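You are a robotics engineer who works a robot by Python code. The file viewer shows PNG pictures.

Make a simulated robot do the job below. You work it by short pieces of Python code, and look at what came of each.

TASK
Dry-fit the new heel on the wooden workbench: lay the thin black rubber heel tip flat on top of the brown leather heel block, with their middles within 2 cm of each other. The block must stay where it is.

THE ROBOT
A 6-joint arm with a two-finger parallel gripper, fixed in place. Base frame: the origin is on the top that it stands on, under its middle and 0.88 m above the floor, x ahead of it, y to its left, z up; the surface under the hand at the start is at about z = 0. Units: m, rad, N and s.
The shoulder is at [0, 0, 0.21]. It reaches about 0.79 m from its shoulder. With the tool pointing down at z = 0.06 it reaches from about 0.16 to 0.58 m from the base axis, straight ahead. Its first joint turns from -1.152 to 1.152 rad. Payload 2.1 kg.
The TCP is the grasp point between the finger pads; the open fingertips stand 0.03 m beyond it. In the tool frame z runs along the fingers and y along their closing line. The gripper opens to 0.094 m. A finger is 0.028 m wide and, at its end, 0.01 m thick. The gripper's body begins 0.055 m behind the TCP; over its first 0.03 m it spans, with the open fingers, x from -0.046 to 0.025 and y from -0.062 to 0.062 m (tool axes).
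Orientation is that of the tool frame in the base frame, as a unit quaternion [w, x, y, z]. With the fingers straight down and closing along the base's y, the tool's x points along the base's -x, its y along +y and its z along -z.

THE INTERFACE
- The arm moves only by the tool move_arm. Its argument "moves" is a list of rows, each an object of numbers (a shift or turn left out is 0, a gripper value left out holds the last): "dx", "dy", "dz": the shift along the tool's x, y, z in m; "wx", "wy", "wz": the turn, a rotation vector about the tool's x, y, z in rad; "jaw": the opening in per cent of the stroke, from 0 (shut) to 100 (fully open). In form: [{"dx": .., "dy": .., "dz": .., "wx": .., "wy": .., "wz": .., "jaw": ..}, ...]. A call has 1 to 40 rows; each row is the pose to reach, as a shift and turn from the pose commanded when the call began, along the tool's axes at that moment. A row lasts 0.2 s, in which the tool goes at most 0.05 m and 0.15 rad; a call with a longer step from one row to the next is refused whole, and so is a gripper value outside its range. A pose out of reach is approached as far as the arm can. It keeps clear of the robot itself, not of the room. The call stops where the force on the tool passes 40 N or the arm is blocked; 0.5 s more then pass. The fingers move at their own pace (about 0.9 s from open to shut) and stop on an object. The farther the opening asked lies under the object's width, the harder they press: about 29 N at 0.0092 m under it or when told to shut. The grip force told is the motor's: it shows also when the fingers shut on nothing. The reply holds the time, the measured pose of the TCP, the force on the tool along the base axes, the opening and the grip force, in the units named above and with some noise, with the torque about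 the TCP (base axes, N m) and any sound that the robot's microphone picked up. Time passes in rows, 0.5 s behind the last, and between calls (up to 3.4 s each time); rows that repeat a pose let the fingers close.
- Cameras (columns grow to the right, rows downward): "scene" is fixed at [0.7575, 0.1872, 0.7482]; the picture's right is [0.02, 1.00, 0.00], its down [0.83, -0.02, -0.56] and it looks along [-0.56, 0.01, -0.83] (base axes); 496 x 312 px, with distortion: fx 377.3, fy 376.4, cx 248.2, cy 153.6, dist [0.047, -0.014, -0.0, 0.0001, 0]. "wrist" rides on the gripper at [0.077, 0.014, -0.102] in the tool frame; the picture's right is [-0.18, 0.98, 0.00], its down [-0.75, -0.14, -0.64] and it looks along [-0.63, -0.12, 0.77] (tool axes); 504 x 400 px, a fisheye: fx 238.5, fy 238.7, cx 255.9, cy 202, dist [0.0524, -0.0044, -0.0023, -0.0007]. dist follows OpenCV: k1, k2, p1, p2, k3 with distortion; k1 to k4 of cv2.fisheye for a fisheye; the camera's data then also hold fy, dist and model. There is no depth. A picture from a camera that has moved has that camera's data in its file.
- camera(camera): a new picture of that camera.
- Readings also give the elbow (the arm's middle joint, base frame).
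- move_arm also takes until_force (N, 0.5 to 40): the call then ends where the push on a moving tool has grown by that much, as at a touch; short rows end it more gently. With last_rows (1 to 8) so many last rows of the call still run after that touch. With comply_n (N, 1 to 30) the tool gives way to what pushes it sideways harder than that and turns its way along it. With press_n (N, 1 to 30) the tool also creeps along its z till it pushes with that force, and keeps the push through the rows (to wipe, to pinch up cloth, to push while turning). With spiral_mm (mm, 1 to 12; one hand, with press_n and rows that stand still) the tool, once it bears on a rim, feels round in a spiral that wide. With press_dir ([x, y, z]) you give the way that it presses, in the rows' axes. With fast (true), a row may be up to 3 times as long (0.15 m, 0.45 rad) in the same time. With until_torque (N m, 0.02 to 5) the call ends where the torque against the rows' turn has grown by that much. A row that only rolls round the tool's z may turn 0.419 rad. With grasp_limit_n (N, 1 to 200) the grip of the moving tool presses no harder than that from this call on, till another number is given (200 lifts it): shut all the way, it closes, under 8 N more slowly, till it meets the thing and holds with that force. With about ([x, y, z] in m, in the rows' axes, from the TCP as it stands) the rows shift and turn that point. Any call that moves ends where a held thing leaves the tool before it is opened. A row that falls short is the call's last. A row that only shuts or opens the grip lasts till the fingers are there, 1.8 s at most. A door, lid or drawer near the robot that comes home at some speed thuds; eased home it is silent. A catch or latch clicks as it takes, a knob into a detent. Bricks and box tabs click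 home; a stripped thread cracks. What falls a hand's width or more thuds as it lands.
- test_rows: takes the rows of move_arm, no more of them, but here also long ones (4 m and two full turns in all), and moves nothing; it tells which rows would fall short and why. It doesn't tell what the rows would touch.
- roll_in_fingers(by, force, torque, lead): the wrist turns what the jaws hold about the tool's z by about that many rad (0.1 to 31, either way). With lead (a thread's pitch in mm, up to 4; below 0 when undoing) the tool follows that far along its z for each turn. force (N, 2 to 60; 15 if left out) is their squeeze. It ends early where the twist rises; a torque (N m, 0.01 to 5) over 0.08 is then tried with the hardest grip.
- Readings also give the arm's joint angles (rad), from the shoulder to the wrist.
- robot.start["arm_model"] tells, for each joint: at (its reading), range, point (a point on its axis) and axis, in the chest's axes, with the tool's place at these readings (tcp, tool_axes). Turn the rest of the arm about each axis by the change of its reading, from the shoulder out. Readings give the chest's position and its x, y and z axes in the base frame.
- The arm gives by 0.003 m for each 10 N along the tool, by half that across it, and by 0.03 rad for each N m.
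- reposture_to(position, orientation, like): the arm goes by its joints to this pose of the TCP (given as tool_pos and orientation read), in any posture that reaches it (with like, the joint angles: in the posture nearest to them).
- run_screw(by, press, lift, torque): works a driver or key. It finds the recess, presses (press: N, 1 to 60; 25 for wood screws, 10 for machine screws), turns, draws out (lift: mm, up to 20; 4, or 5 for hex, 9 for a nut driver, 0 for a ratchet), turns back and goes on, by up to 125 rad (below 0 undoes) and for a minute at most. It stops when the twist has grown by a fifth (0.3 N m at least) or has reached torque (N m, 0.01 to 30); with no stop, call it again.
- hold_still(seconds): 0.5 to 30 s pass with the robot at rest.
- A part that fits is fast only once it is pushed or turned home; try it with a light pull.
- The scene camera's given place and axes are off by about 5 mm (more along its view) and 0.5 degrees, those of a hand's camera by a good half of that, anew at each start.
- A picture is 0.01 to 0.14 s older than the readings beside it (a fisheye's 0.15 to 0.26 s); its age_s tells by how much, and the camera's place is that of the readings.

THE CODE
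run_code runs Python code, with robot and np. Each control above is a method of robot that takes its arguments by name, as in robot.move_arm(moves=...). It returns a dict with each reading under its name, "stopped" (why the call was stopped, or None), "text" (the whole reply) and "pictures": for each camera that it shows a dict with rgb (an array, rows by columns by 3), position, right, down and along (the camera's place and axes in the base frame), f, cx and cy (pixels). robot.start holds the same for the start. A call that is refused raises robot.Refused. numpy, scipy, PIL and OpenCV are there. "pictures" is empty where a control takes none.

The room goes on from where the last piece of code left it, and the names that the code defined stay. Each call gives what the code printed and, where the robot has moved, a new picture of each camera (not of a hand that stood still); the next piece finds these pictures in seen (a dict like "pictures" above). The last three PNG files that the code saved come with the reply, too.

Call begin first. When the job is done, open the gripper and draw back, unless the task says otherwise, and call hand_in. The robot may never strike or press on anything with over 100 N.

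Request:
begin()

```text
The code runs in /workdir/runs/start0.
clock: 0.0
tool_pos: [0.193, 0.2445, 0.2627]
orientation: [0.0, 0.0, 1.0, 0.0]
wrist_force: [1.1, 0.1, 0.2]
wrist_torque: [-0.02, 0.01, 0.0]
finger_gap: 0.0939
finger_force: 0.1
joint angles: [-0.901, -0.155, 0.0, 1.562, 0.0, 1.571, 0.901]
elbow: [-0.0246, -0.0302, 0.4577]
chest position: [0.0006, -0.0001, 0.2097]
chest axes: [[1.0, 0.0, 0.0], [0.0, 1.0, 0.0], [0.0, 0.0, 1.0]]
at 0 s; pictures: scene, wrist
```

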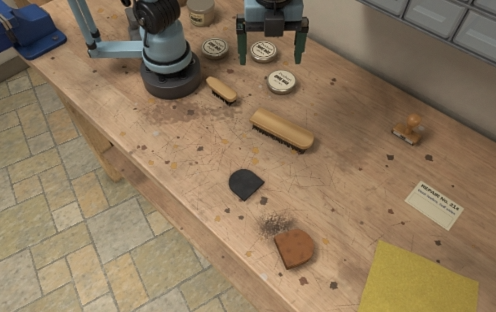

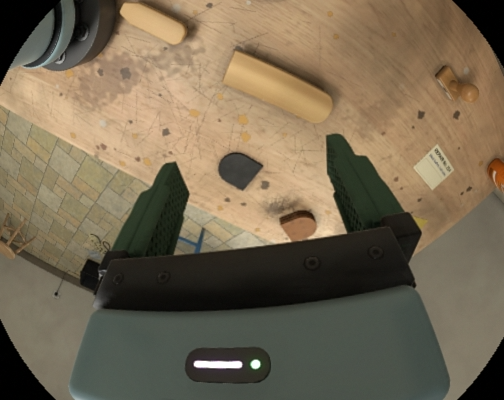

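```python
import cv2
from PIL import Image
print(robot.start.keys())
P=robot.start['pictures']
for k,v in P.items():
    print(k,{a:b for a,b in v.items() if a!='rgb'})
print(robot.start['arm_model'])
def crop(p,x0,y0,x1,y1,s,name):
    im=Image.fromarray(p['rgb']).crop((x0,y0,x1,y1)).resize(((x1-x0)*s,(y1-y0)*s),Image.BICUBIC); im.save(name)
crop(P['scene'],200,150,340,290,7,'a.png')
crop(P['wrist'],200,130,340,260,7,'b.png')
crop(P['scene'],0,0,496,312,3,'c.png')
```

```text
dict_keys(['stopped', 'text', 'clock', 'tool_pos', 'orientation', 'wrist_force', 'wrist_torque', 'finger_gap', 'finger_force', 'joint angles', 'elbow', 'chest position', 'chest axes', 'pictures', 'arm_model'])
scene {'position': array([0.7575, 0.1872, 0.7482]), 'right': array([0.0227, 0.9997, 0.    ]), 'down': array([ 0.8292, -0.0188, -0.5586]), 'along': array([-0.5585,  0.0127, -0.8294]), 'f': 377.3, 'cx': 248.2, 'cy': 153.6, 'fy': 376.4, 'dist': array([ 0.047 , -0.014 , -0.    ,  0.0001,  0.    ]), 'model': 'radial', 'age_s': 0.047}
wrist {'position': array([0.1159, 0.2588, 0.3649]), 'right': array([1.842e-01, 9.829e-01, 2.000e-04]), 'down': array([ 0.7523, -0.1411,  0.6435]), 'along': array([ 0.6326, -0.1184, -0.7655]), 'f': 238.5, 'cx': 255.9, 'cy': 202.0, 'fy': 238.7, 'dist': array([ 0.0524, -0.0044, -0.0023, -0.0007]), 'model': 'fisheye', 'age_s': 0.194}
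{'at': [-0.89989, -0.15586, 0.0, 1.56277, 0.0, 1.5708, 0.89989], 'range': [[-1.11701, 1.11701], [-0.90757, 1.46608], [0.0, 0.0], [0.48869, 2.9147], [-2.86234, 2.86234], [-2.00713, 2.00713], [-3.00197, 3.00197]], 'point': [[0.0, 0.0, -0.11], [0.0, 0.0, 0.0], [-0.0072, -0.0091, 0.0741], [-0.0241, -0.0304, 0.247], [0.1313, 0.1654, 0.249], [0.1934, 0.2437, 0.249], [0.1934, 0.2437, 0.188]], 'axis': [[0.0, 0.0, -1.0], [0.0, 0.0, 0.0], [0.0, 0.0, 0.0], [0.0, 0.0, 0.0], [0.6216, 0.7833, 0.0], [-0.7833, 0.6216, 0.0], [0.0, 0.0, -1.0]], 'slides': [False, False, False, False, False, False, False], 'tcp': [0.1934, 0.2438, 0.053], 'tool_axes': [[-1.0, -0.0001, 0.0], [-0.0001, 1.0, 0.0], [0.0, 0.0, -1.0]]}
at 0 s; pictures: a.png, b.png, c.png
```

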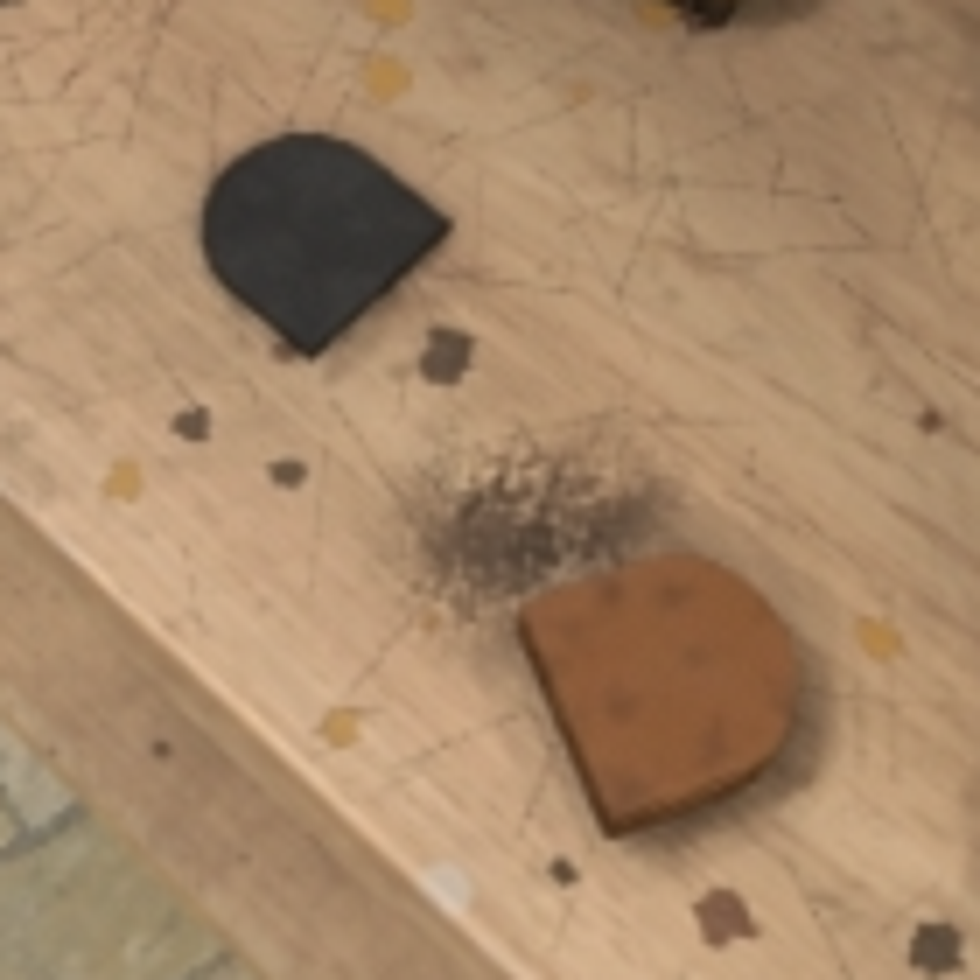

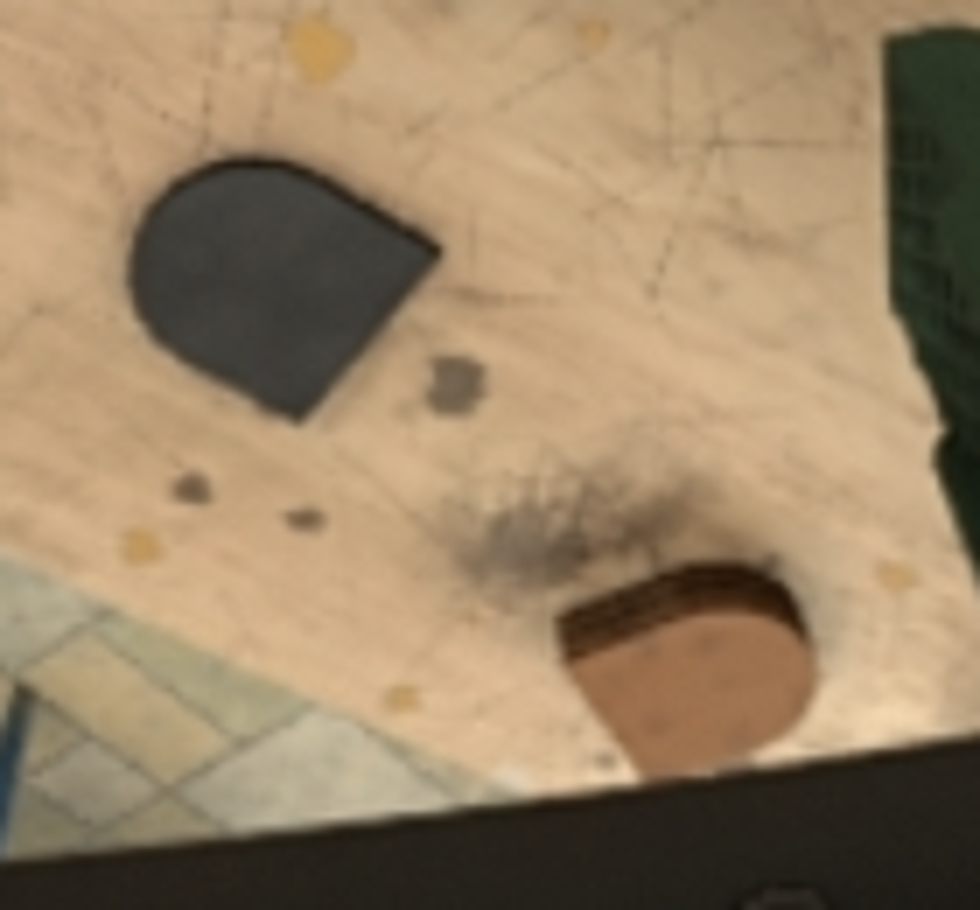

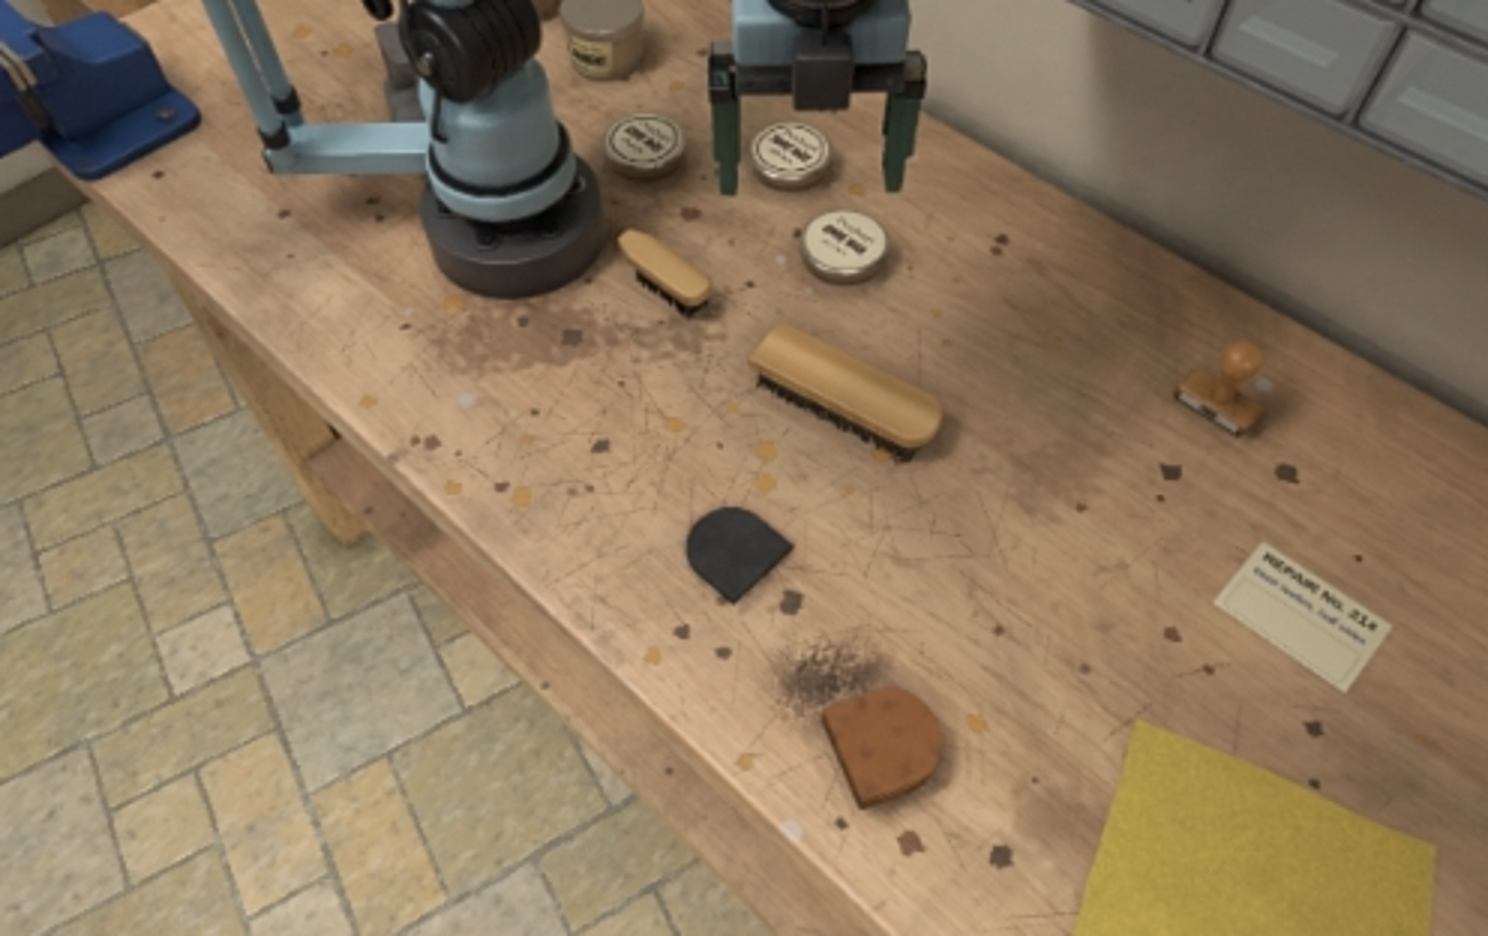

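```python
from scipy.spatial.transform import Rotation as Rot
np.set_printoptions(precision=4,suppress=True)
def ray(p,u,v):
    K=np.array([[p['f'],0,p['cx']],[0,p['fy'],p['cy']],[0,0,1.]])
    pt=np.array([[[u,v]]],float)
    if p['model']=='fisheye': n=cv2.fisheye.undistortPoints(pt,K,np.array(p['dist'],float))[0,0]
    else: n=cv2.undistortPoints(pt,K,np.array(p['dist'],float))[0,0]
    d=n[0]*p['right']+n[1]*p['down']+p['along']
    return np.array(p['position']),d/np.linalg.norm(d)
def onz(p,u,v,z):
    o,d=ray(p,u,v); return o+d*(z-o[2])/d[2]
def proj(p,X):
    X=np.atleast_2d(X)-p['position']
    c=np.stack([X@p['right'],X@p['down'],X@p['along']],1)
    K=np.array([[p['f'],0,p['cx']],[0,p['fy'],p['cy']],[0,0,1.]])
    if p['model']=='fisheye': return cv2.fisheye.projectPoints(c[None],np.zeros(3),np.zeros(3),K,np.array(p['dist'],float))[0].reshape(-1,2)
    return cv2.projectPoints(c,np.zeros(3),np.zeros(3),K,np.array(p['dist'],float))[0].reshape(-1,2)
def tri(rs):
    A=np.zeros((3,3));b=np.zeros(3)
    for o,d in rs:
        M=np.eye(3)-np.outer(d,d);A+=M;b+=M@o
    x=np.linalg.solve(A,b)
    return x,[float(np.linalg.norm(np.cross(x-o,d))) for o,d in rs]
S=P['scene'];W=P['wrist']
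def cs(x,y): return (200+(x+.5)/7-.5,150+(y+.5)/7-.5)
def cw(x,y): return (200+(x+.5)/7-.5,130+(y+.5)/7-.5)
for n,a,b in [('tipA',(452,223),(441,254)),('tipB',(311,353),(301,424)),('blkA',(525,610),(567,663)),('spot',(445,355),(456,384)),('spot2',(191,424),(191,489)),('spot3',(287,471),(305,518)),('spot4',(879,638),(895,576)),('sp5',(340,729),(401,697)),('sp6',(386,77),(320,50))]:
    print(n,tri([ray(S,*cs(*a)),ray(W,*cw(*b))]),onz(S,*cs(*a),0),onz(W,*cw(*b),0))
for n,a,z in [('tipA',(452,223),.006),('tipB',(311,353),.006),('tipback',(230,165),.006),('blkA',(525,610),.02),('blkB',(615,825),.02),('blkback',(785,635),.02)]:
    print(n,onz(S,*cs(*a),z))
```

```text
tipA (array([0.3339, 0.2314, 0.0053]), [0.0014608555926277436, 0.0014608555926277488]) [0.3311 0.2332 0.    ] [0.3369 0.2296 0.    ]
tipB (array([0.3796, 0.1852, 0.0055]), [0.0014033375798250124, 0.001403337579825022]) [0.3772 0.1866 0.    ] [0.3835 0.1827 0.    ]
blkA (array([0.4708, 0.2457, 0.0187]), [0.0013930170211779753, 0.0013930170211778569]) [0.4635 0.2487 0.    ] [0.4898 0.2436 0.    ]
spot (array([ 0.3784,  0.2277, -0.0004]), [0.001093872221471965, 0.0010938722214720008]) [0.3788 0.2288 0.    ] [0.378  0.2267 0.    ]
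spot2 (array([ 0.4004,  0.1479, -0.0001]), [0.0011221863291015991, 0.0011221863291015794]) [0.4008 0.149  0.    ] [0.4002 0.1468 0.    ]
spot3 (array([ 0.417 ,  0.1775, -0.0001]), [0.0011178275623893918, 0.001117827562389417]) [0.4173 0.1786 0.    ] [0.4168 0.1764 0.    ]
spot4 (array([ 0.474 ,  0.3498, -0.0011]), [0.0025874730958528125, 0.002587473095852811]) [0.4742 0.3522 0.    ] [0.4724 0.3469 0.    ]
sp5 (array([ 0.4973,  0.1913, -0.002 ]), [0.0017141487321482775, 0.0017141487321482658]) [ 0.4983  0.193  -0.    ] [0.4951 0.19   0.    ]
sp6 (array([0.275 , 0.2124, 0.0019]), [0.0011090997071787133, 0.0011090997071786914]) [0.2739 0.2136 0.    ] [0.2757 0.2111 0.    ]
tipA [0.3345 0.2328 0.006 ]
tipB [0.3802 0.1866 0.006 ]
tipback [0.311  0.1612 0.006 ]
blkA [0.4713 0.247  0.02  ]
blkB [0.5337 0.2679 0.02  ]
blkback [0.4804 0.3211 0.02  ]
at 0 s; pictures: none, as the robot has not moved
```

```python
last=robot.start
def Rof(r):
    q=r['orientation']; return Rot.from_quat([q[1],q[2],q[3],q[0]])
def Ryaw(ya):
    a=np.radians(ya); y=np.array([np.cos(a),np.sin(a),0]); z=np.array([0,0,-1.]); return Rot.from_matrix(np.stack([np.cross(y,z),y,z],1))
def rows_to(pos,R,step=0.025,astep=0.1,jaw=None,smooth=True,n=None):
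    R0=Rof(last);p0=np.array(last['tool_pos'])
    d=R0.inv().apply(np.array(pos)-p0); w=(R0.inv()*R).as_rotvec()
    if n is None: n=int(max(1,np.ceil(np.linalg.norm(d)/step),np.ceil(np.linalg.norm(w)/astep)))
    rows=[]
    for i in range(1,n+1):
        t=i/n
        if smooth and n>3: t=0.5*t+0.5*(0.5-0.5*np.cos(np.pi*t))
        r=dict(zip(['dx','dy','dz','wx','wy','wz'],map(float,np.r_[d*t,w*t])))
        if jaw is not None: r['jaw']=jaw
        rows.append(r)
    return rows
def go(pos,R,step=0.025,astep=0.1,jaw=None,**kw):
    global last
    last=robot.move_arm(moves=rows_to(pos,R,step,astep,jaw),**kw)
    print(last['text']); return last
print(robot.test_rows(moves=rows_to([0.492,0.288,0.052],Ryaw(18.5),n=1))['text'])
print(robot.test_rows(moves=rows_to([0.492,0.288,0.09],Ryaw(18.5),n=1))['text'])
print(robot.test_rows(moves=rows_to([0.492,0.288,0.13],Ryaw(18.5),n=1))['text'])
print(robot.test_rows(moves=rows_to([0.334,0.185,0.03],Ryaw(135),n=1))['text'])
go([0.336,0.187,0.13],Ryaw(135));
```

```text
every row is in reach
every row is in reach
every row is in reach
every row is in reach
clock: 2.3
tool_pos: [0.3363, 0.188, 0.1296]
orientation: [-0.003, -0.384, 0.923, 0.002]
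wrist_force: [-0.7, -0.3, -0.6]
wrist_torque: [-0.02, 0.01, 0.01]
finger_gap: 0.0939
finger_force: 0.1
joint angles: [-0.508, 0.276, 0.0, 2.091, 0.002, 1.574, -0.283]
elbow: [0.0629, 0.0309, 0.453]
joints allow a turn about the tool's z of: [3.142, -2.618]
chest position: [0.0006, -0.0001, 0.2097]
chest axes: [[1.0, 0.0, 0.0], [0.0, 1.0, 0.0], [0.0, 0.0, 1.0]]
at 2 s; pictures: scene, wrist
```

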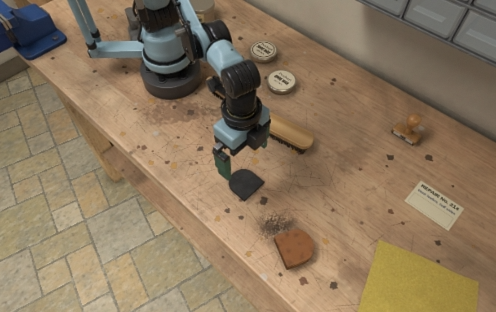

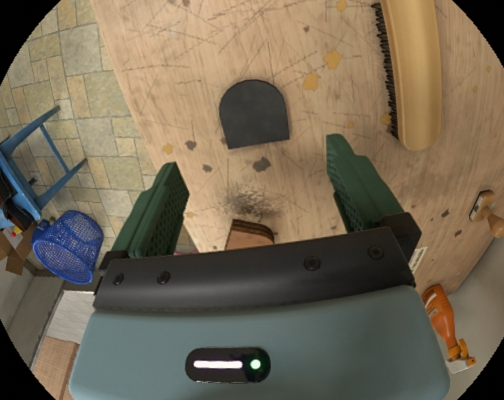

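```python
from scipy import ndimage as ndi
def outline(p,seed,fn,s=4):
    im=cv2.resize(p['rgb'],None,fx=s,fy=s,interpolation=cv2.INTER_CUBIC).astype(float)
    m=fn(im); m=ndi.binary_opening(m,iterations=2)
    l,n=ndi.label(m); k=l[int(seed[1]*s),int(seed[0]*s)]
    mm=ndi.binary_fill_holes(l==k).astype(np.uint8)
    c=max(cv2.findContours(mm,cv2.RETR_EXTERNAL,cv2.CHAIN_APPROX_NONE)[0],key=len)[:,0,:]
    return (c+.5)/s-.5
def measure(p,c,z):
    X=np.array([onz(p,u,v,z)[:2] for u,v in c])
    r=cv2.minAreaRect((X*1000).astype(np.float32)); M=cv2.moments((X*1000).astype(np.float32))
    print('rect',r,'centroid',M['m10']/M['m00'],M['m01']/M['m00']); return X
W1=seen['wrist'];S1=seen['scene']
dark=lambda im: im[...,0]<115
X=measure(W1,outline(W1,(255,115),dark),0.006)
X=measure(W,outline(W,(240,170),dark),0.006)
X=measure(S,outline(S,(245,183),dark),0.006)
for u,v in [(228.5,149.5),(289,138)]: print(onz(W1,u,v,.006))
crop(W1,190,60,330,260,5,'a.png')
```

```text
rect ((336.1883850097656, 186.5291748046875), (70.09860229492188, 69.023681640625), 40.52771759033203) centroid 338.3283396880977 187.5482619083033
rect ((331.8303527832031, 183.90225219726562), (68.9466323852539, 69.30248260498047), 44.97102737426758) centroid 333.46851778599597 186.30587433296458
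rect ((336.4656982421875, 185.71575927734375), (72.39811706542969, 72.01774597167969), 43.40448760986328) centroid 337.4348655818589 188.36669669289276
[0.3833 0.1862 0.006 ]
[0.3367 0.2304 0.006 ]
at 2 s; pictures: a.png
```

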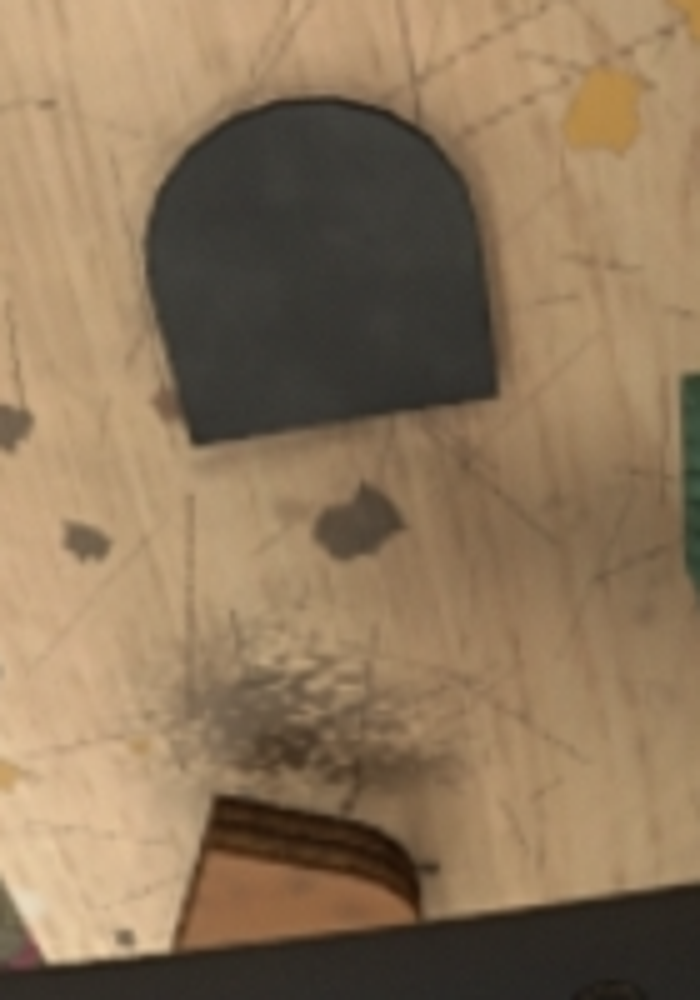

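```python
go([0.492,0.288,0.13],Ryaw(18.5));
```

```text
clock: 6.9
tool_pos: [0.4916, 0.2872, 0.1321]
orientation: [0.003, 0.585, 0.811, 0.0]
wrist_force: [-0.4, 0.1, -0.6]
wrist_torque: [0.0, 0.0, 0.0]
finger_gap: 0.0939
finger_force: 0.2
joint angles: [-0.529, 1.061, 0.0, 1.588, -0.005, 1.567, 1.778]
elbow: [0.184, 0.1092, 0.3315]
joints allow a turn about the tool's z of: [1.222, -4.712]
chest position: [0.0006, -0.0001, 0.2097]
chest axes: [[1.0, 0.0, 0.0], [0.0, 1.0, 0.0], [0.0, 0.0, 1.0]]
at 7 s; pictures: scene, wrist
```

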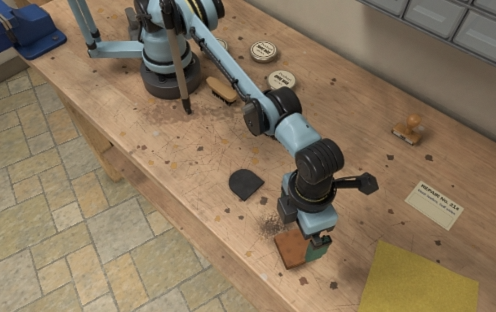

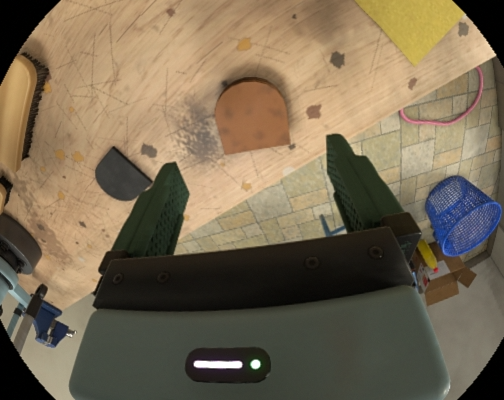

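```python
W2=seen['wrist'];S2=seen['scene']
crop(W2,200,60,310,170,9,'a.png')
crop(S2,220,130,400,290,5,'b.png')
for u,v in [(224,154.5),(289.5,143.5)]: print(onz(W2,u,v,.02))
print(tri([ray(W2,224,154.5),ray(S,*cs(525,610)),ray(W,*cw(567,663)),ray(W1,190+200/5,60+845/5)]))
print(tri([ray(W2,289.5,143.5),ray(S,*cs(615,825))]))
```

```text
[0.4663 0.2447 0.02  ]
[0.5298 0.2658 0.02  ]
(array([0.4696, 0.2445, 0.0202]), [0.003362538891235854, 0.0030201526564329006, 0.00041805029489068744, 0.003426011929662712])
(array([0.5316, 0.2666, 0.0184]), [0.002111227328920648, 0.0021112273289205564])
at 7 s; pictures: a.png, b.png
```

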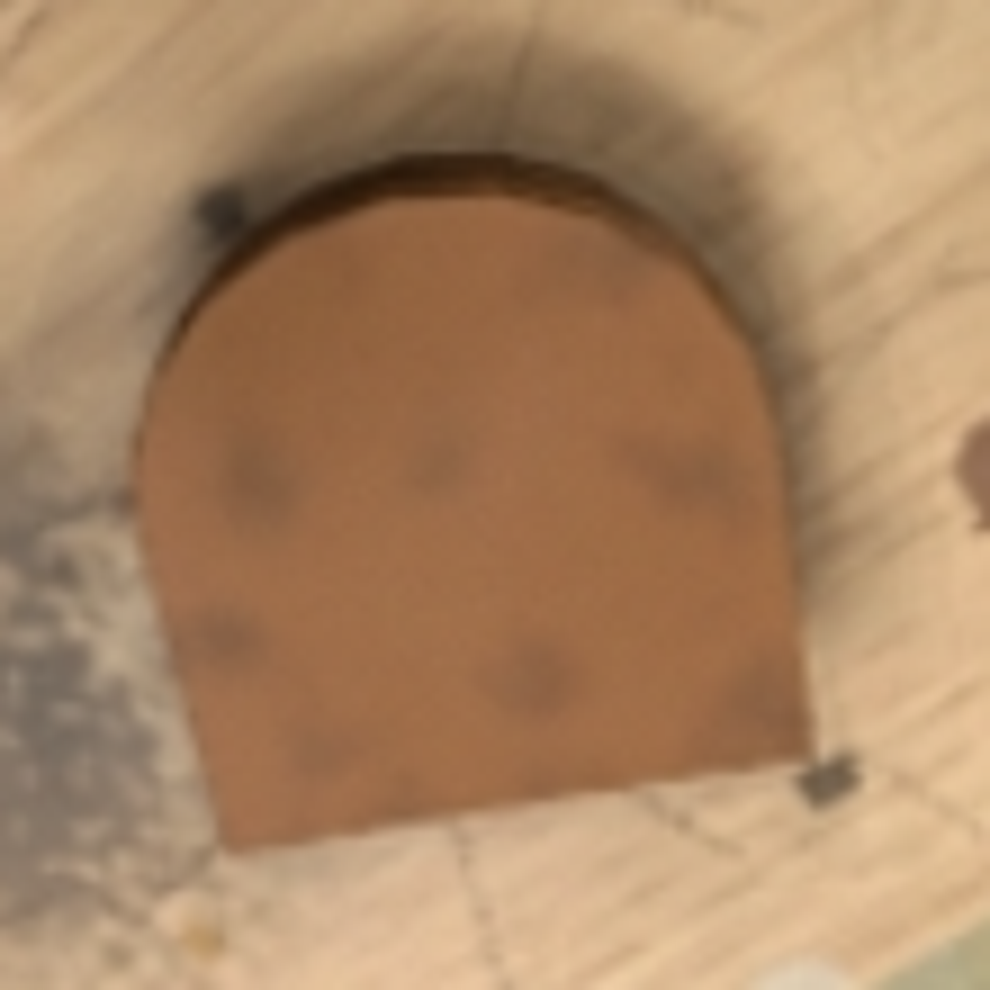

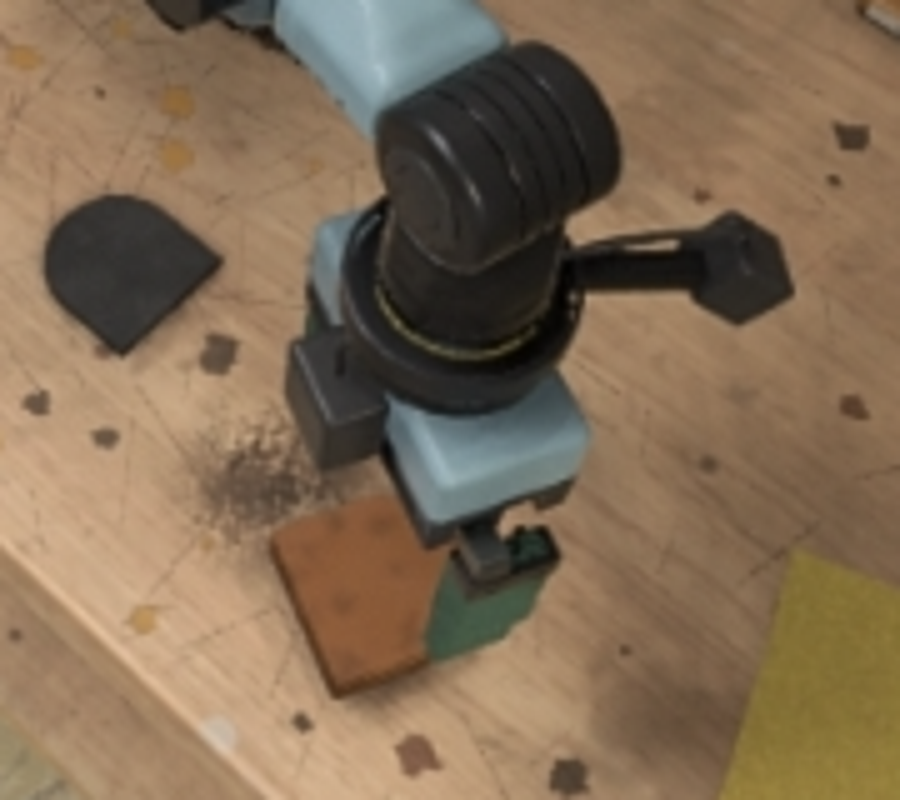

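```python
pts=[(228,857),(812,755),(783,450),(752,350),(690,268),(605,220),(505,197),(395,200),(292,237),(210,300),(158,385),(138,490)]
c=[(200+(x+.5)/9-.5,60+(y+.5)/9-.5) for x,y in pts]
XB=measure(W2,c,0.02);print(XB)
d=XB[1]-XB[0];print(np.degrees(np.arctan2(d[1],d[0])))
go([0.338,0.188,0.12],Ryaw(135.5));
go([0.338,0.188,0.06],Ryaw(135.5),step=0.015);
```

```text
rect ((489.02044677734375, 287.1990966796875), (66.35235595703125, 69.29829406738281), 16.697803497314453) centroid 489.52607706493285 284.8197761037372
[[0.4672 0.2445]
 [0.53   0.2659]
 [0.5198 0.2999]
 [0.5147 0.3098]
 [0.5071 0.3172]
 [0.4982 0.3207]
 [0.4883 0.3217]
 [0.4778 0.32  ]
 [0.4683 0.3152]
 [0.4608 0.3079]
 [0.4562 0.2985]
 [0.4549 0.287 ]]
18.857144487677665
clock: 11.5
tool_pos: [0.3389, 0.188, 0.1192]
orientation: [0.002, -0.383, 0.924, 0.0]
wrist_force: [-0.2, 1.0, -0.5]
wrist_torque: [0.02, 0.0, 0.01]
finger_gap: 0.0939
finger_force: 0.0
joint angles: [-0.506, 0.305, 0.0, 2.135, -0.003, 1.566, -0.283]
elbow: [0.0616, 0.0361, 0.4474]
joints allow a turn about the tool's z of: [3.142, -2.618]
chest position: [0.0006, -0.0001, 0.2097]
chest axes: [[1.0, 0.0, 0.0], [0.0, 1.0, 0.0], [0.0, 0.0, 1.0]]
clock: 12.6
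tool_pos: [0.337, 0.1879, 0.0606]
orientation: [-0.001, -0.389, 0.921, 0.001]
wrist_force: [-0.3, 0.6, 0.0]
wrist_torque: [-0.03, 0.0, 0.0]
finger_gap: 0.0939
finger_force: 0.0
joint angles: [-0.506, 0.463, 0.0, 2.365, 0.002, 1.573, -0.293]
elbow: [0.0945, 0.0546, 0.4316]
joints allow a turn about the tool's z of: [3.316, -2.618]
chest position: [0.0006, -0.0001, 0.2097]
chest axes: [[1.0, 0.0, 0.0], [0.0, 1.0, 0.0], [0.0, 0.0, 1.0]]
at 13 s; pictures: scene, wrist
```

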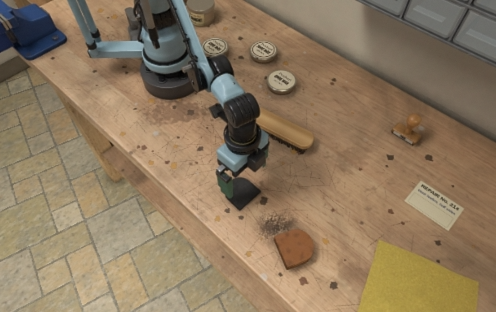

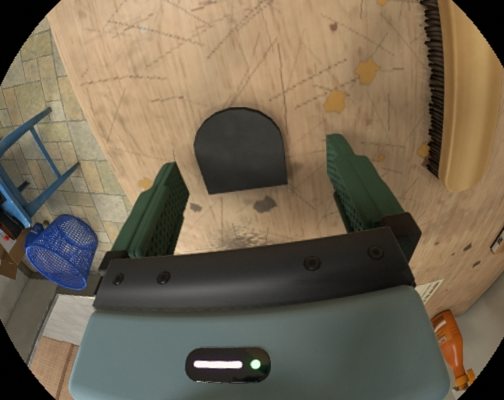

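```python
W3=seen['wrist']
X=measure(W3,outline(W3,(240,150),dark),0.006)
A=onz(W3,208.5,194,.006);B=onz(W3,287,183.5,.006);print(A,B,np.degrees(np.arctan2(*(B-A)[1::-1])))
p=np.array(last['tool_pos']);R=Rof(last)
print('fingertips proj',proj(W3,[p+R.apply([sx*0.007,sy*0.047,0.03]) for sx in(1,-1) for sy in (-1,1)]))
crop(W3,140,90,380,240,5,'a.png')
```

```text
rect ((346.9040832519531, 199.02548217773438), (95.22128295898438, 96.03684997558594), 39.672542572021484) centroid 349.27054417884494 190.8646375692784
[0.3936 0.18   0.006 ] [0.3479 0.2266 0.006 ] 134.41643031501042
fingertips proj [[183.21   169.0003]
 [328.1073 145.1969]
 [190.2991 185.8321]
 [328.4539 164.329 ]]
at 13 s; pictures: a.png
```

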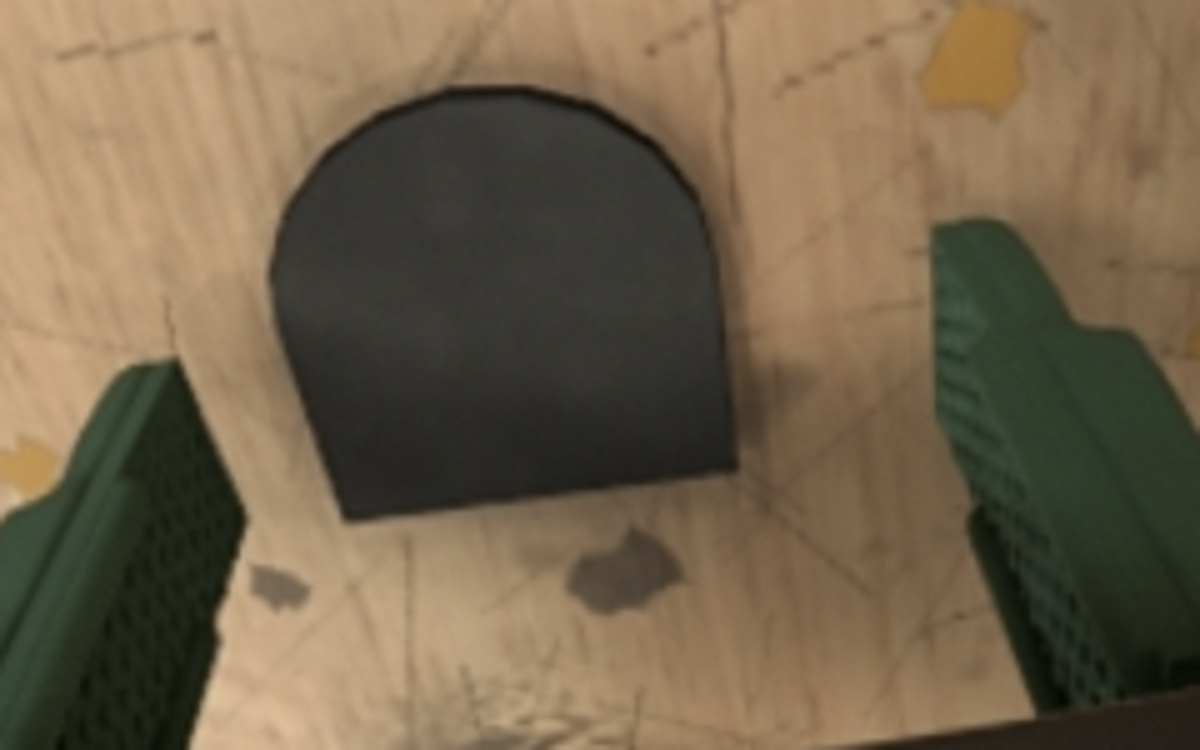

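```python
print({a:b for a,b in W3.items() if a!='rgb'})
print('spot',onz(W3,264.5,204.5,0),onz(W3,195.5,207,0))
print('spot W1',onz(W1,190+357/5,60+523/5,0),onz(W1,190+86/5,60+541/5,0))
r=robot.camera(camera='wrist');print(r['text'])
W4=r['pictures']['wrist'];print({a:b for a,b in W4.items() if a!='rgb'})
crop(W4,140,90,380,240,5,'a.png')
for w in (W,W1,W2,W3): print(w['position'],w['right'],w['along'])
```

```text
{'position': array([0.2724, 0.1426, 0.1613]), 'right': array([-0.5759,  0.8175,  0.0021]), 'down': array([0.6289, 0.4414, 0.6401]), 'along': array([ 0.5224,  0.3698, -0.7683]), 'f': 238.5, 'cx': 255.9, 'cy': 202.0, 'fy': 238.7, 'dist': array([ 0.0524, -0.0044, -0.0023, -0.0007]), 'model': 'fisheye', 'age_s': 0.2}
spot [0.38   0.2282 0.    ] [0.4186 0.1786 0.    ]
spot W1 [0.3819 0.2278 0.    ] [0.4204 0.1791 0.    ]
taken
{'position': array([0.2724, 0.1426, 0.1614]), 'right': array([-0.5758,  0.8176,  0.0021]), 'down': array([0.6289, 0.4413, 0.6401]), 'along': array([ 0.5224,  0.3698, -0.7683]), 'f': 238.5, 'cx': 255.9, 'cy': 202.0, 'fy': 238.7, 'dist': array([ 0.0524, -0.0044, -0.0023, -0.0007]), 'model': 'fisheye', 'age_s': 0.2}
[0.1159 0.2588 0.3649] [0.1842 0.9829 0.0002] [ 0.6326 -0.1184 -0.7655]
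[0.2723 0.1437 0.2311] [-0.567   0.8238  0.004 ] [ 0.5255  0.3655 -0.7683]
[0.4811 0.365  0.2338] [0.9907 0.1363 0.0065] [ 0.0928 -0.6385 -0.764 ]
[0.2724 0.1426 0.1613] [-0.5759  0.8175  0.0021] [ 0.5224  0.3698 -0.7683]
at 13 s; pictures: a.png
```

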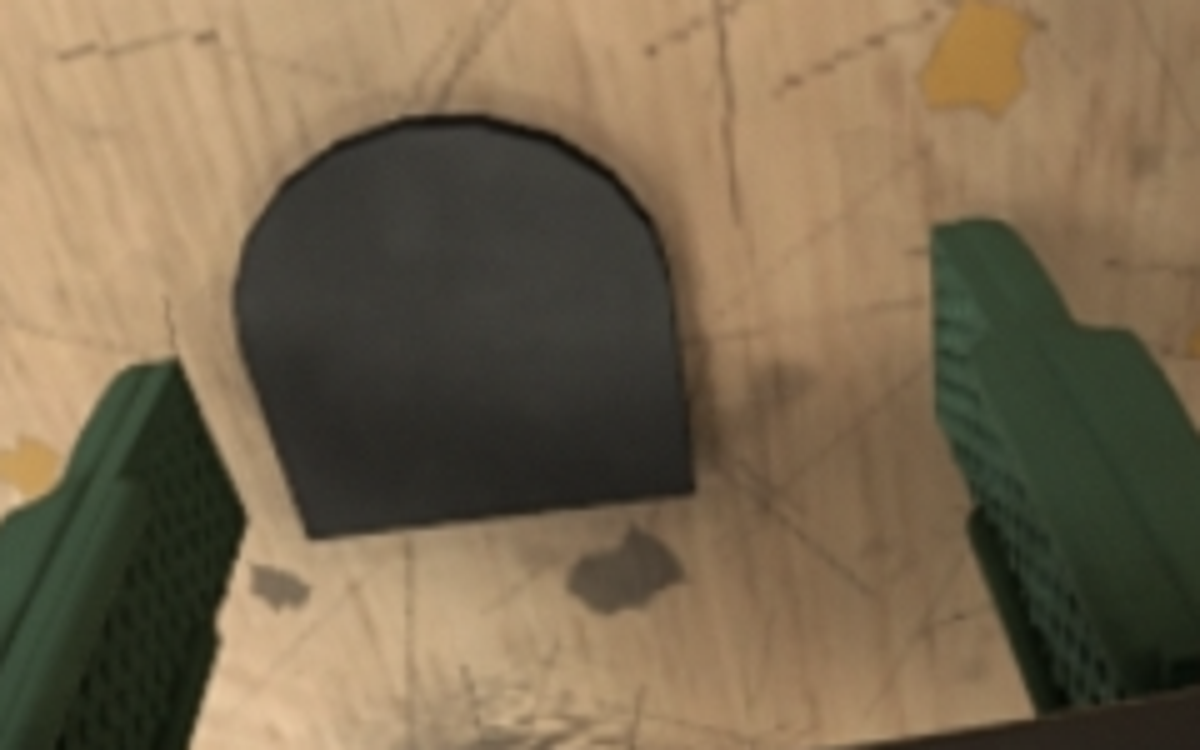

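```python
def tipout(p,z=0.006,seed=None):
    return outline(p,seed,lambda im:(im[...,0]<100)&(np.abs(im[...,0]-im[...,2])<22))
ims=[]
for i in range(4):
    r=robot.camera(camera='wrist');w=r['pictures']['wrist']
    print(r.get('clock'),end=' ')
    try: measure(w,tipout(w,seed=(230,150)),0.006)
    except Exception as e: print(e)
    ims.append(w['rgb'][70:250,130:380])
    last=robot.hold_still(seconds=1.0);print(last['clock'],last['wrist_force'],last['tool_pos'])
Image.fromarray(np.vstack([np.hstack(ims[:2]),np.hstack(ims[2:])])).resize((1250,900),Image.BICUBIC).save('a.png')
s=robot.camera(camera='scene')['pictures']['scene'];crop(s,190,130,340,290,6,'b.png')
print(last['text'])
```

```text
None rect ((353.2257385253906, 177.2351531982422), (68.22154998779297, 65.57566833496094), 43.56348419189453) centroid 355.2407427450262 179.2397285425153
13.9 [-0.2, 0.7, -0.1] [0.337, 0.1878, 0.0609]
None rect ((-671204.1875, -2740129.0), (6119246.5, 151072.0), 75.29981994628906) centroid -648597.5782928894 -2379279.457699215
14.9 [0.0, 0.1, -0.1] [0.337, 0.1878, 0.0609]
None rect ((11694.9140625, 96916.0625), (1138860.25, 60154.44921875), 79.26264190673828) centroid -9215.316721658251 -68497.03672489579
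15.9 [-0.3, -0.1, 0.7] [0.337, 0.1878, 0.0609]
None rect ((54301.5390625, 313824.4375), (1177143.0, 95401.59375), 76.60386657714844) centroid -9878.872347734166 -74994.51955303476
16.9 [0.1, 0.2, -0.1] [0.337, 0.1878, 0.0609]
clock: 16.9
tool_pos: [0.337, 0.1878, 0.0609]
orientation: [-0.001, -0.388, 0.921, 0.001]
wrist_force: [0.1, 0.2, -0.1]
mean force: [0.25, 0.12, -0.15]
wrist_torque: [0.01, -0.01, -0.04]
finger_gap: 0.0939
finger_force: 0.1
joint angles: [-0.506, 0.461, 0.0, 2.365, 0.002, 1.573, -0.293]
elbow: [0.0945, 0.0546, 0.4316]
chest position: [0.0006, -0.0001, 0.2097]
chest axes: [[1.0, 0.0, 0.0], [0.0, 1.0, 0.0], [0.0, 0.0, 1.0]]
at 17 s; pictures: scene, wrist, a.png, b.png
```

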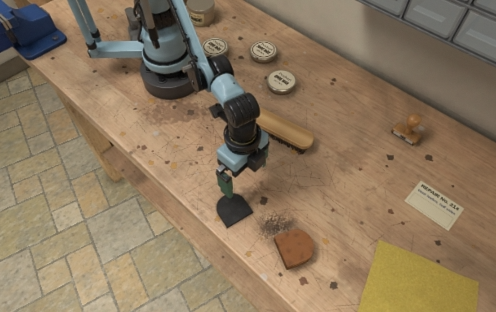

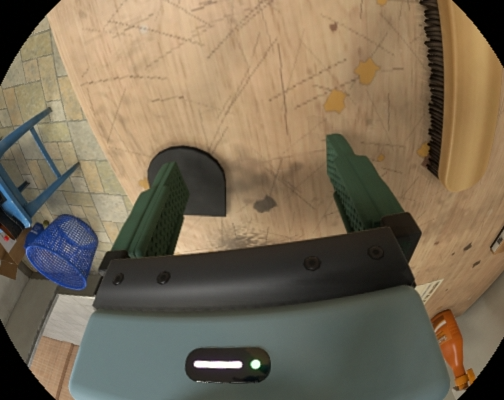

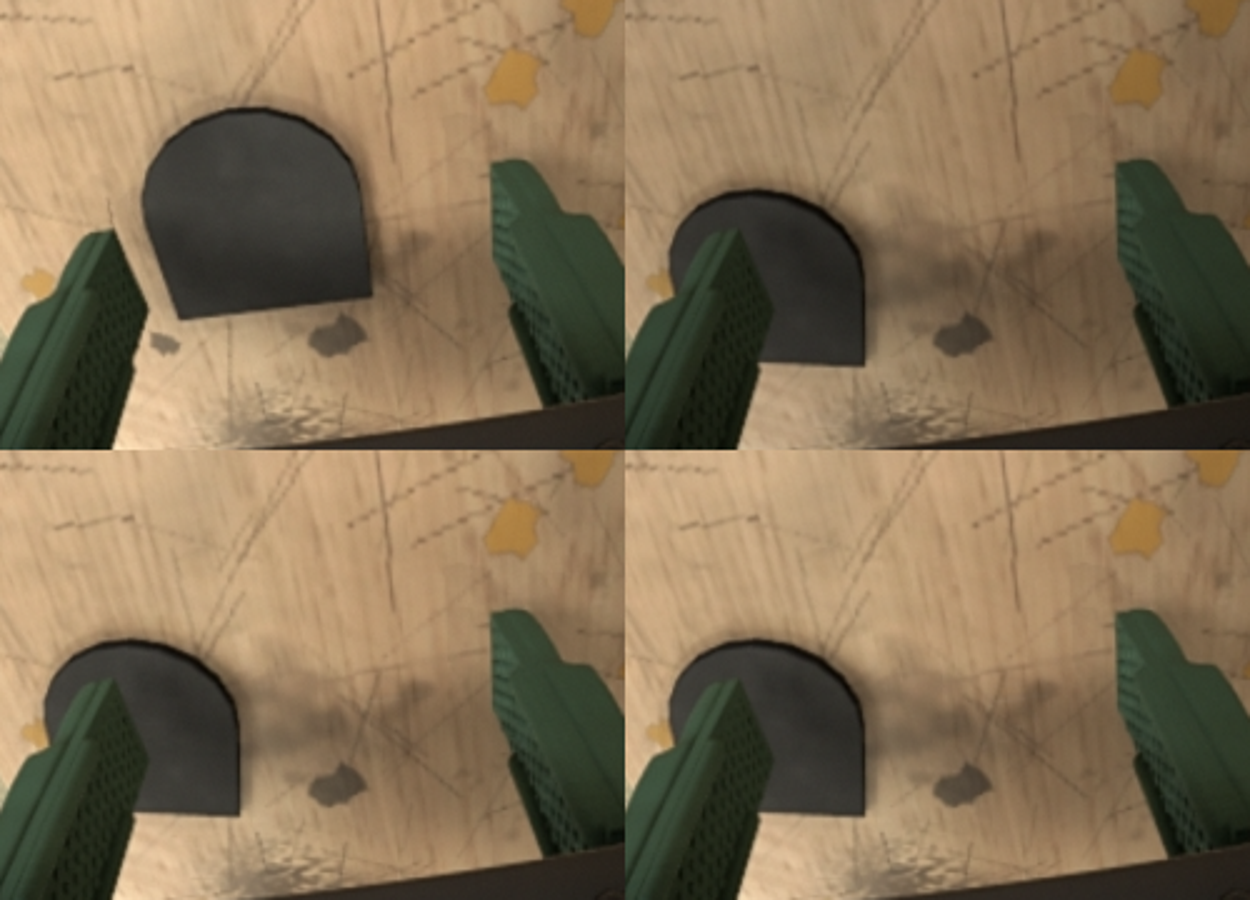

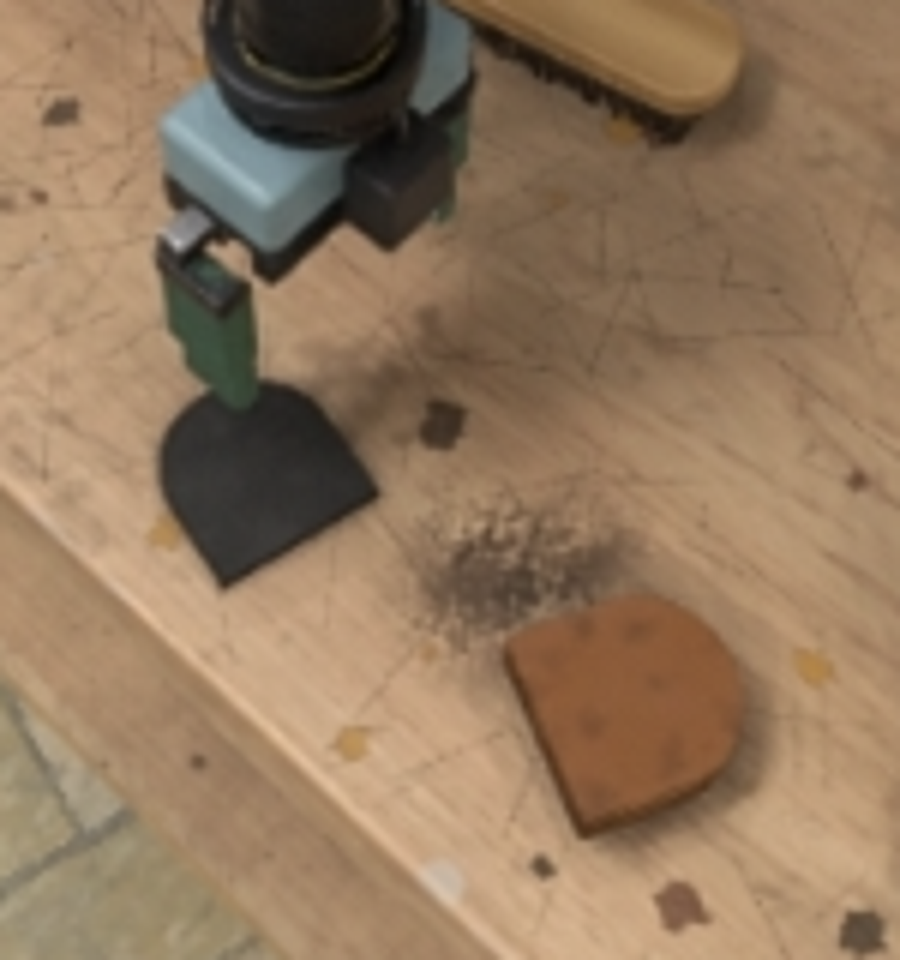

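```python
s=seen['scene']
def c6(x,y): return (190+(x+.5)/6-.5,130+(y+.5)/6-.5)
A=onz(s,*c6(223,583),.006);B=onz(s,*c6(377,490),.006)
d=B-A;ang=np.degrees(np.arctan2(d[1],d[0]));ax=np.array([-d[1],d[0],0]);ax/=np.linalg.norm(ax)
C=(A+B)/2+ax*0.031
print(A,B,ang,C)
print('edge',onz(s,*c6(0,485),0),onz(s,*c6(500,955),0))
go([0.345,0.182,0.085],Ryaw(135),step=0.015);
go([C[0],C[1]-0.001,0.075],Ryaw(ang),step=0.015,astep=0.06);
last=robot.hold_still(seconds=1.0)
```

```text
[0.4418 0.1495 0.006 ] [0.4075 0.2042 0.006 ] 122.00244353157456 [0.3984 0.1604 0.006 ]
edge [0.3995 0.0683 0.    ] [0.5676 0.2389 0.    ]
clock: 17.7
tool_pos: [0.3457, 0.1806, 0.0849]
orientation: [-0.001, -0.383, 0.924, 0.001]
wrist_force: [0.2, -0.5, 0.3]
wrist_torque: [-0.04, -0.03, 0.0]
finger_gap: 0.0939
finger_force: 0.0
joint angles: [-0.482, 0.407, 0.0, 2.264, 0.002, 1.574, -0.307]
elbow: [0.0906, 0.0466, 0.4408]
joints allow a turn about the tool's z of: [3.316, -2.618]
chest position: [0.0006, -0.0001, 0.2097]
chest axes: [[1.0, 0.0, 0.0], [0.0, 1.0, 0.0], [0.0, 0.0, 1.0]]
clock: 18.9
tool_pos: [0.3969, 0.1604, 0.0742]
orientation: [0.0, -0.279, 0.96, 0.0]
wrist_force: [0.2, 1.3, 0.8]
wrist_torque: [0.04, -0.02, 0.02]
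finger_gap: 0.0939
finger_force: 0.0
joint angles: [-0.384, 0.548, 0.0, 2.229, 0.0, 1.571, -0.182]
elbow: [0.1234, 0.048, 0.4233]
joints allow a turn about the tool's z of: [3.142, -2.793]
chest position: [0.0006, -0.0001, 0.2097]
chest axes: [[1.0, 0.0, 0.0], [0.0, 1.0, 0.0], [0.0, 0.0, 1.0]]
at 20 s; pictures: scene, wrist
```

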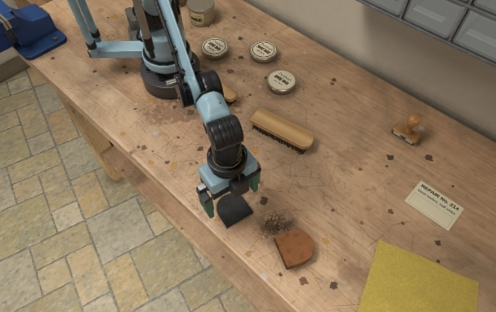

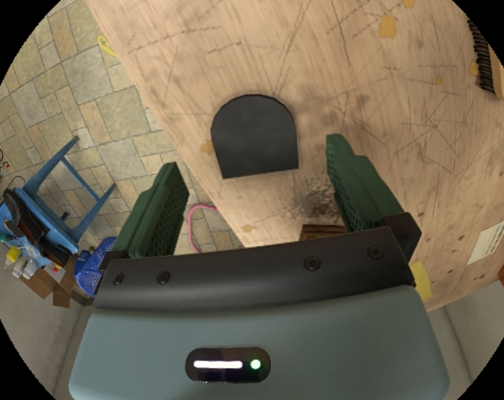

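```python
def centroid(X):
    M=cv2.moments((X*1000).astype(np.float32)); return np.array([M['m10']/M['m00'],M['m01']/M['m00']])/1000
w=seen['wrist'];X=measure(w,tipout(w,seed=(254,135)),0.006);c0=centroid(X)
w=robot.camera(camera='wrist')['pictures']['wrist'];X=measure(w,tipout(w,seed=(254,135)),0.006);c1=centroid(X)
A=onz(w,222.5,179,.006);B=onz(w,298.5,167.5,.006);print(A,B,np.degrees(np.arctan2(*(B-A)[1::-1])))
if np.linalg.norm(c1-c0)<0.002 and np.linalg.norm(c1-C[:2])<0.008:
    go([c1[0],c1[1],0.045],Ryaw(122.3),step=0.01)
    w=robot.camera(camera='wrist')['pictures']['wrist'];X=measure(w,tipout(w,seed=(254,160)),0.006)
```

```text
rect ((397.5364074707031, 159.61474609375), (68.35626220703125, 65.3950424194336), 31.039676666259766) centroid 399.9409265972894 161.1455167218635
rect ((397.49444580078125, 159.570556640625), (68.177490234375, 65.3337173461914), 31.112186431884766) centroid 399.9183118174388 161.1275489224395
[0.4444 0.149  0.006 ] [0.4091 0.2051 0.006 ] 122.20645930568858
clock: 21.0
tool_pos: [0.4014, 0.1619, 0.046]
orientation: [0.001, -0.276, 0.961, 0.0]
wrist_force: [0.2, -0.8, -0.8]
wrist_torque: [0.01, 0.02, -0.02]
finger_gap: 0.0939
finger_force: 0.0
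joint angles: [-0.382, 0.639, 0.0, 2.318, 0.0, 1.569, -0.176]
elbow: [0.137, 0.0559, 0.4131]
joints allow a turn about the tool's z of: [3.142, -2.793]
chest position: [0.0006, -0.0001, 0.2097]
chest axes: [[1.0, 0.0, 0.0], [0.0, 1.0, 0.0], [0.0, 0.0, 1.0]]
rect ((396.2074279785156, 158.59617614746094), (68.10787200927734, 65.50459289550781), 31.004987716674805) centroid 398.618612986784 160.17570818105392
at 21 s; pictures: scene, wrist
```

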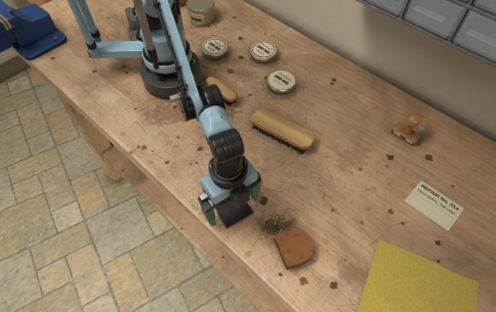

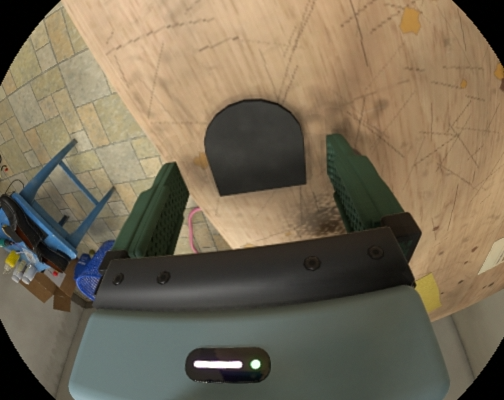

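```python
go([0.3985,0.1602,0.026],Ryaw(122.3),step=0.002,until_force=4);
```

```text
clock: 23.4
tool_pos: [0.3997, 0.1581, 0.0293]
orientation: [0.0, -0.276, 0.961, 0.0]
wrist_force: [0.2, 0.7, 1.4]
wrist_torque: [0.06, 0.07, -0.01]
finger_gap: 0.0939
finger_force: 0.1
joint angles: [-0.379, 0.672, 0.0, 2.374, 0.0, 1.571, -0.18]
elbow: [0.1457, 0.0555, 0.4047]
joints allow a turn about the tool's z of: [3.142, -2.793]
chest position: [0.0006, -0.0001, 0.2097]
chest axes: [[1.0, 0.0, 0.0], [0.0, 1.0, 0.0], [0.0, 0.0, 1.0]]
stopped in row 10: the force on the tool changed by as much as was asked; the commanded pose now lies on the row's line, as far along as the tool got
at 23 s; pictures: scene, wrist
```

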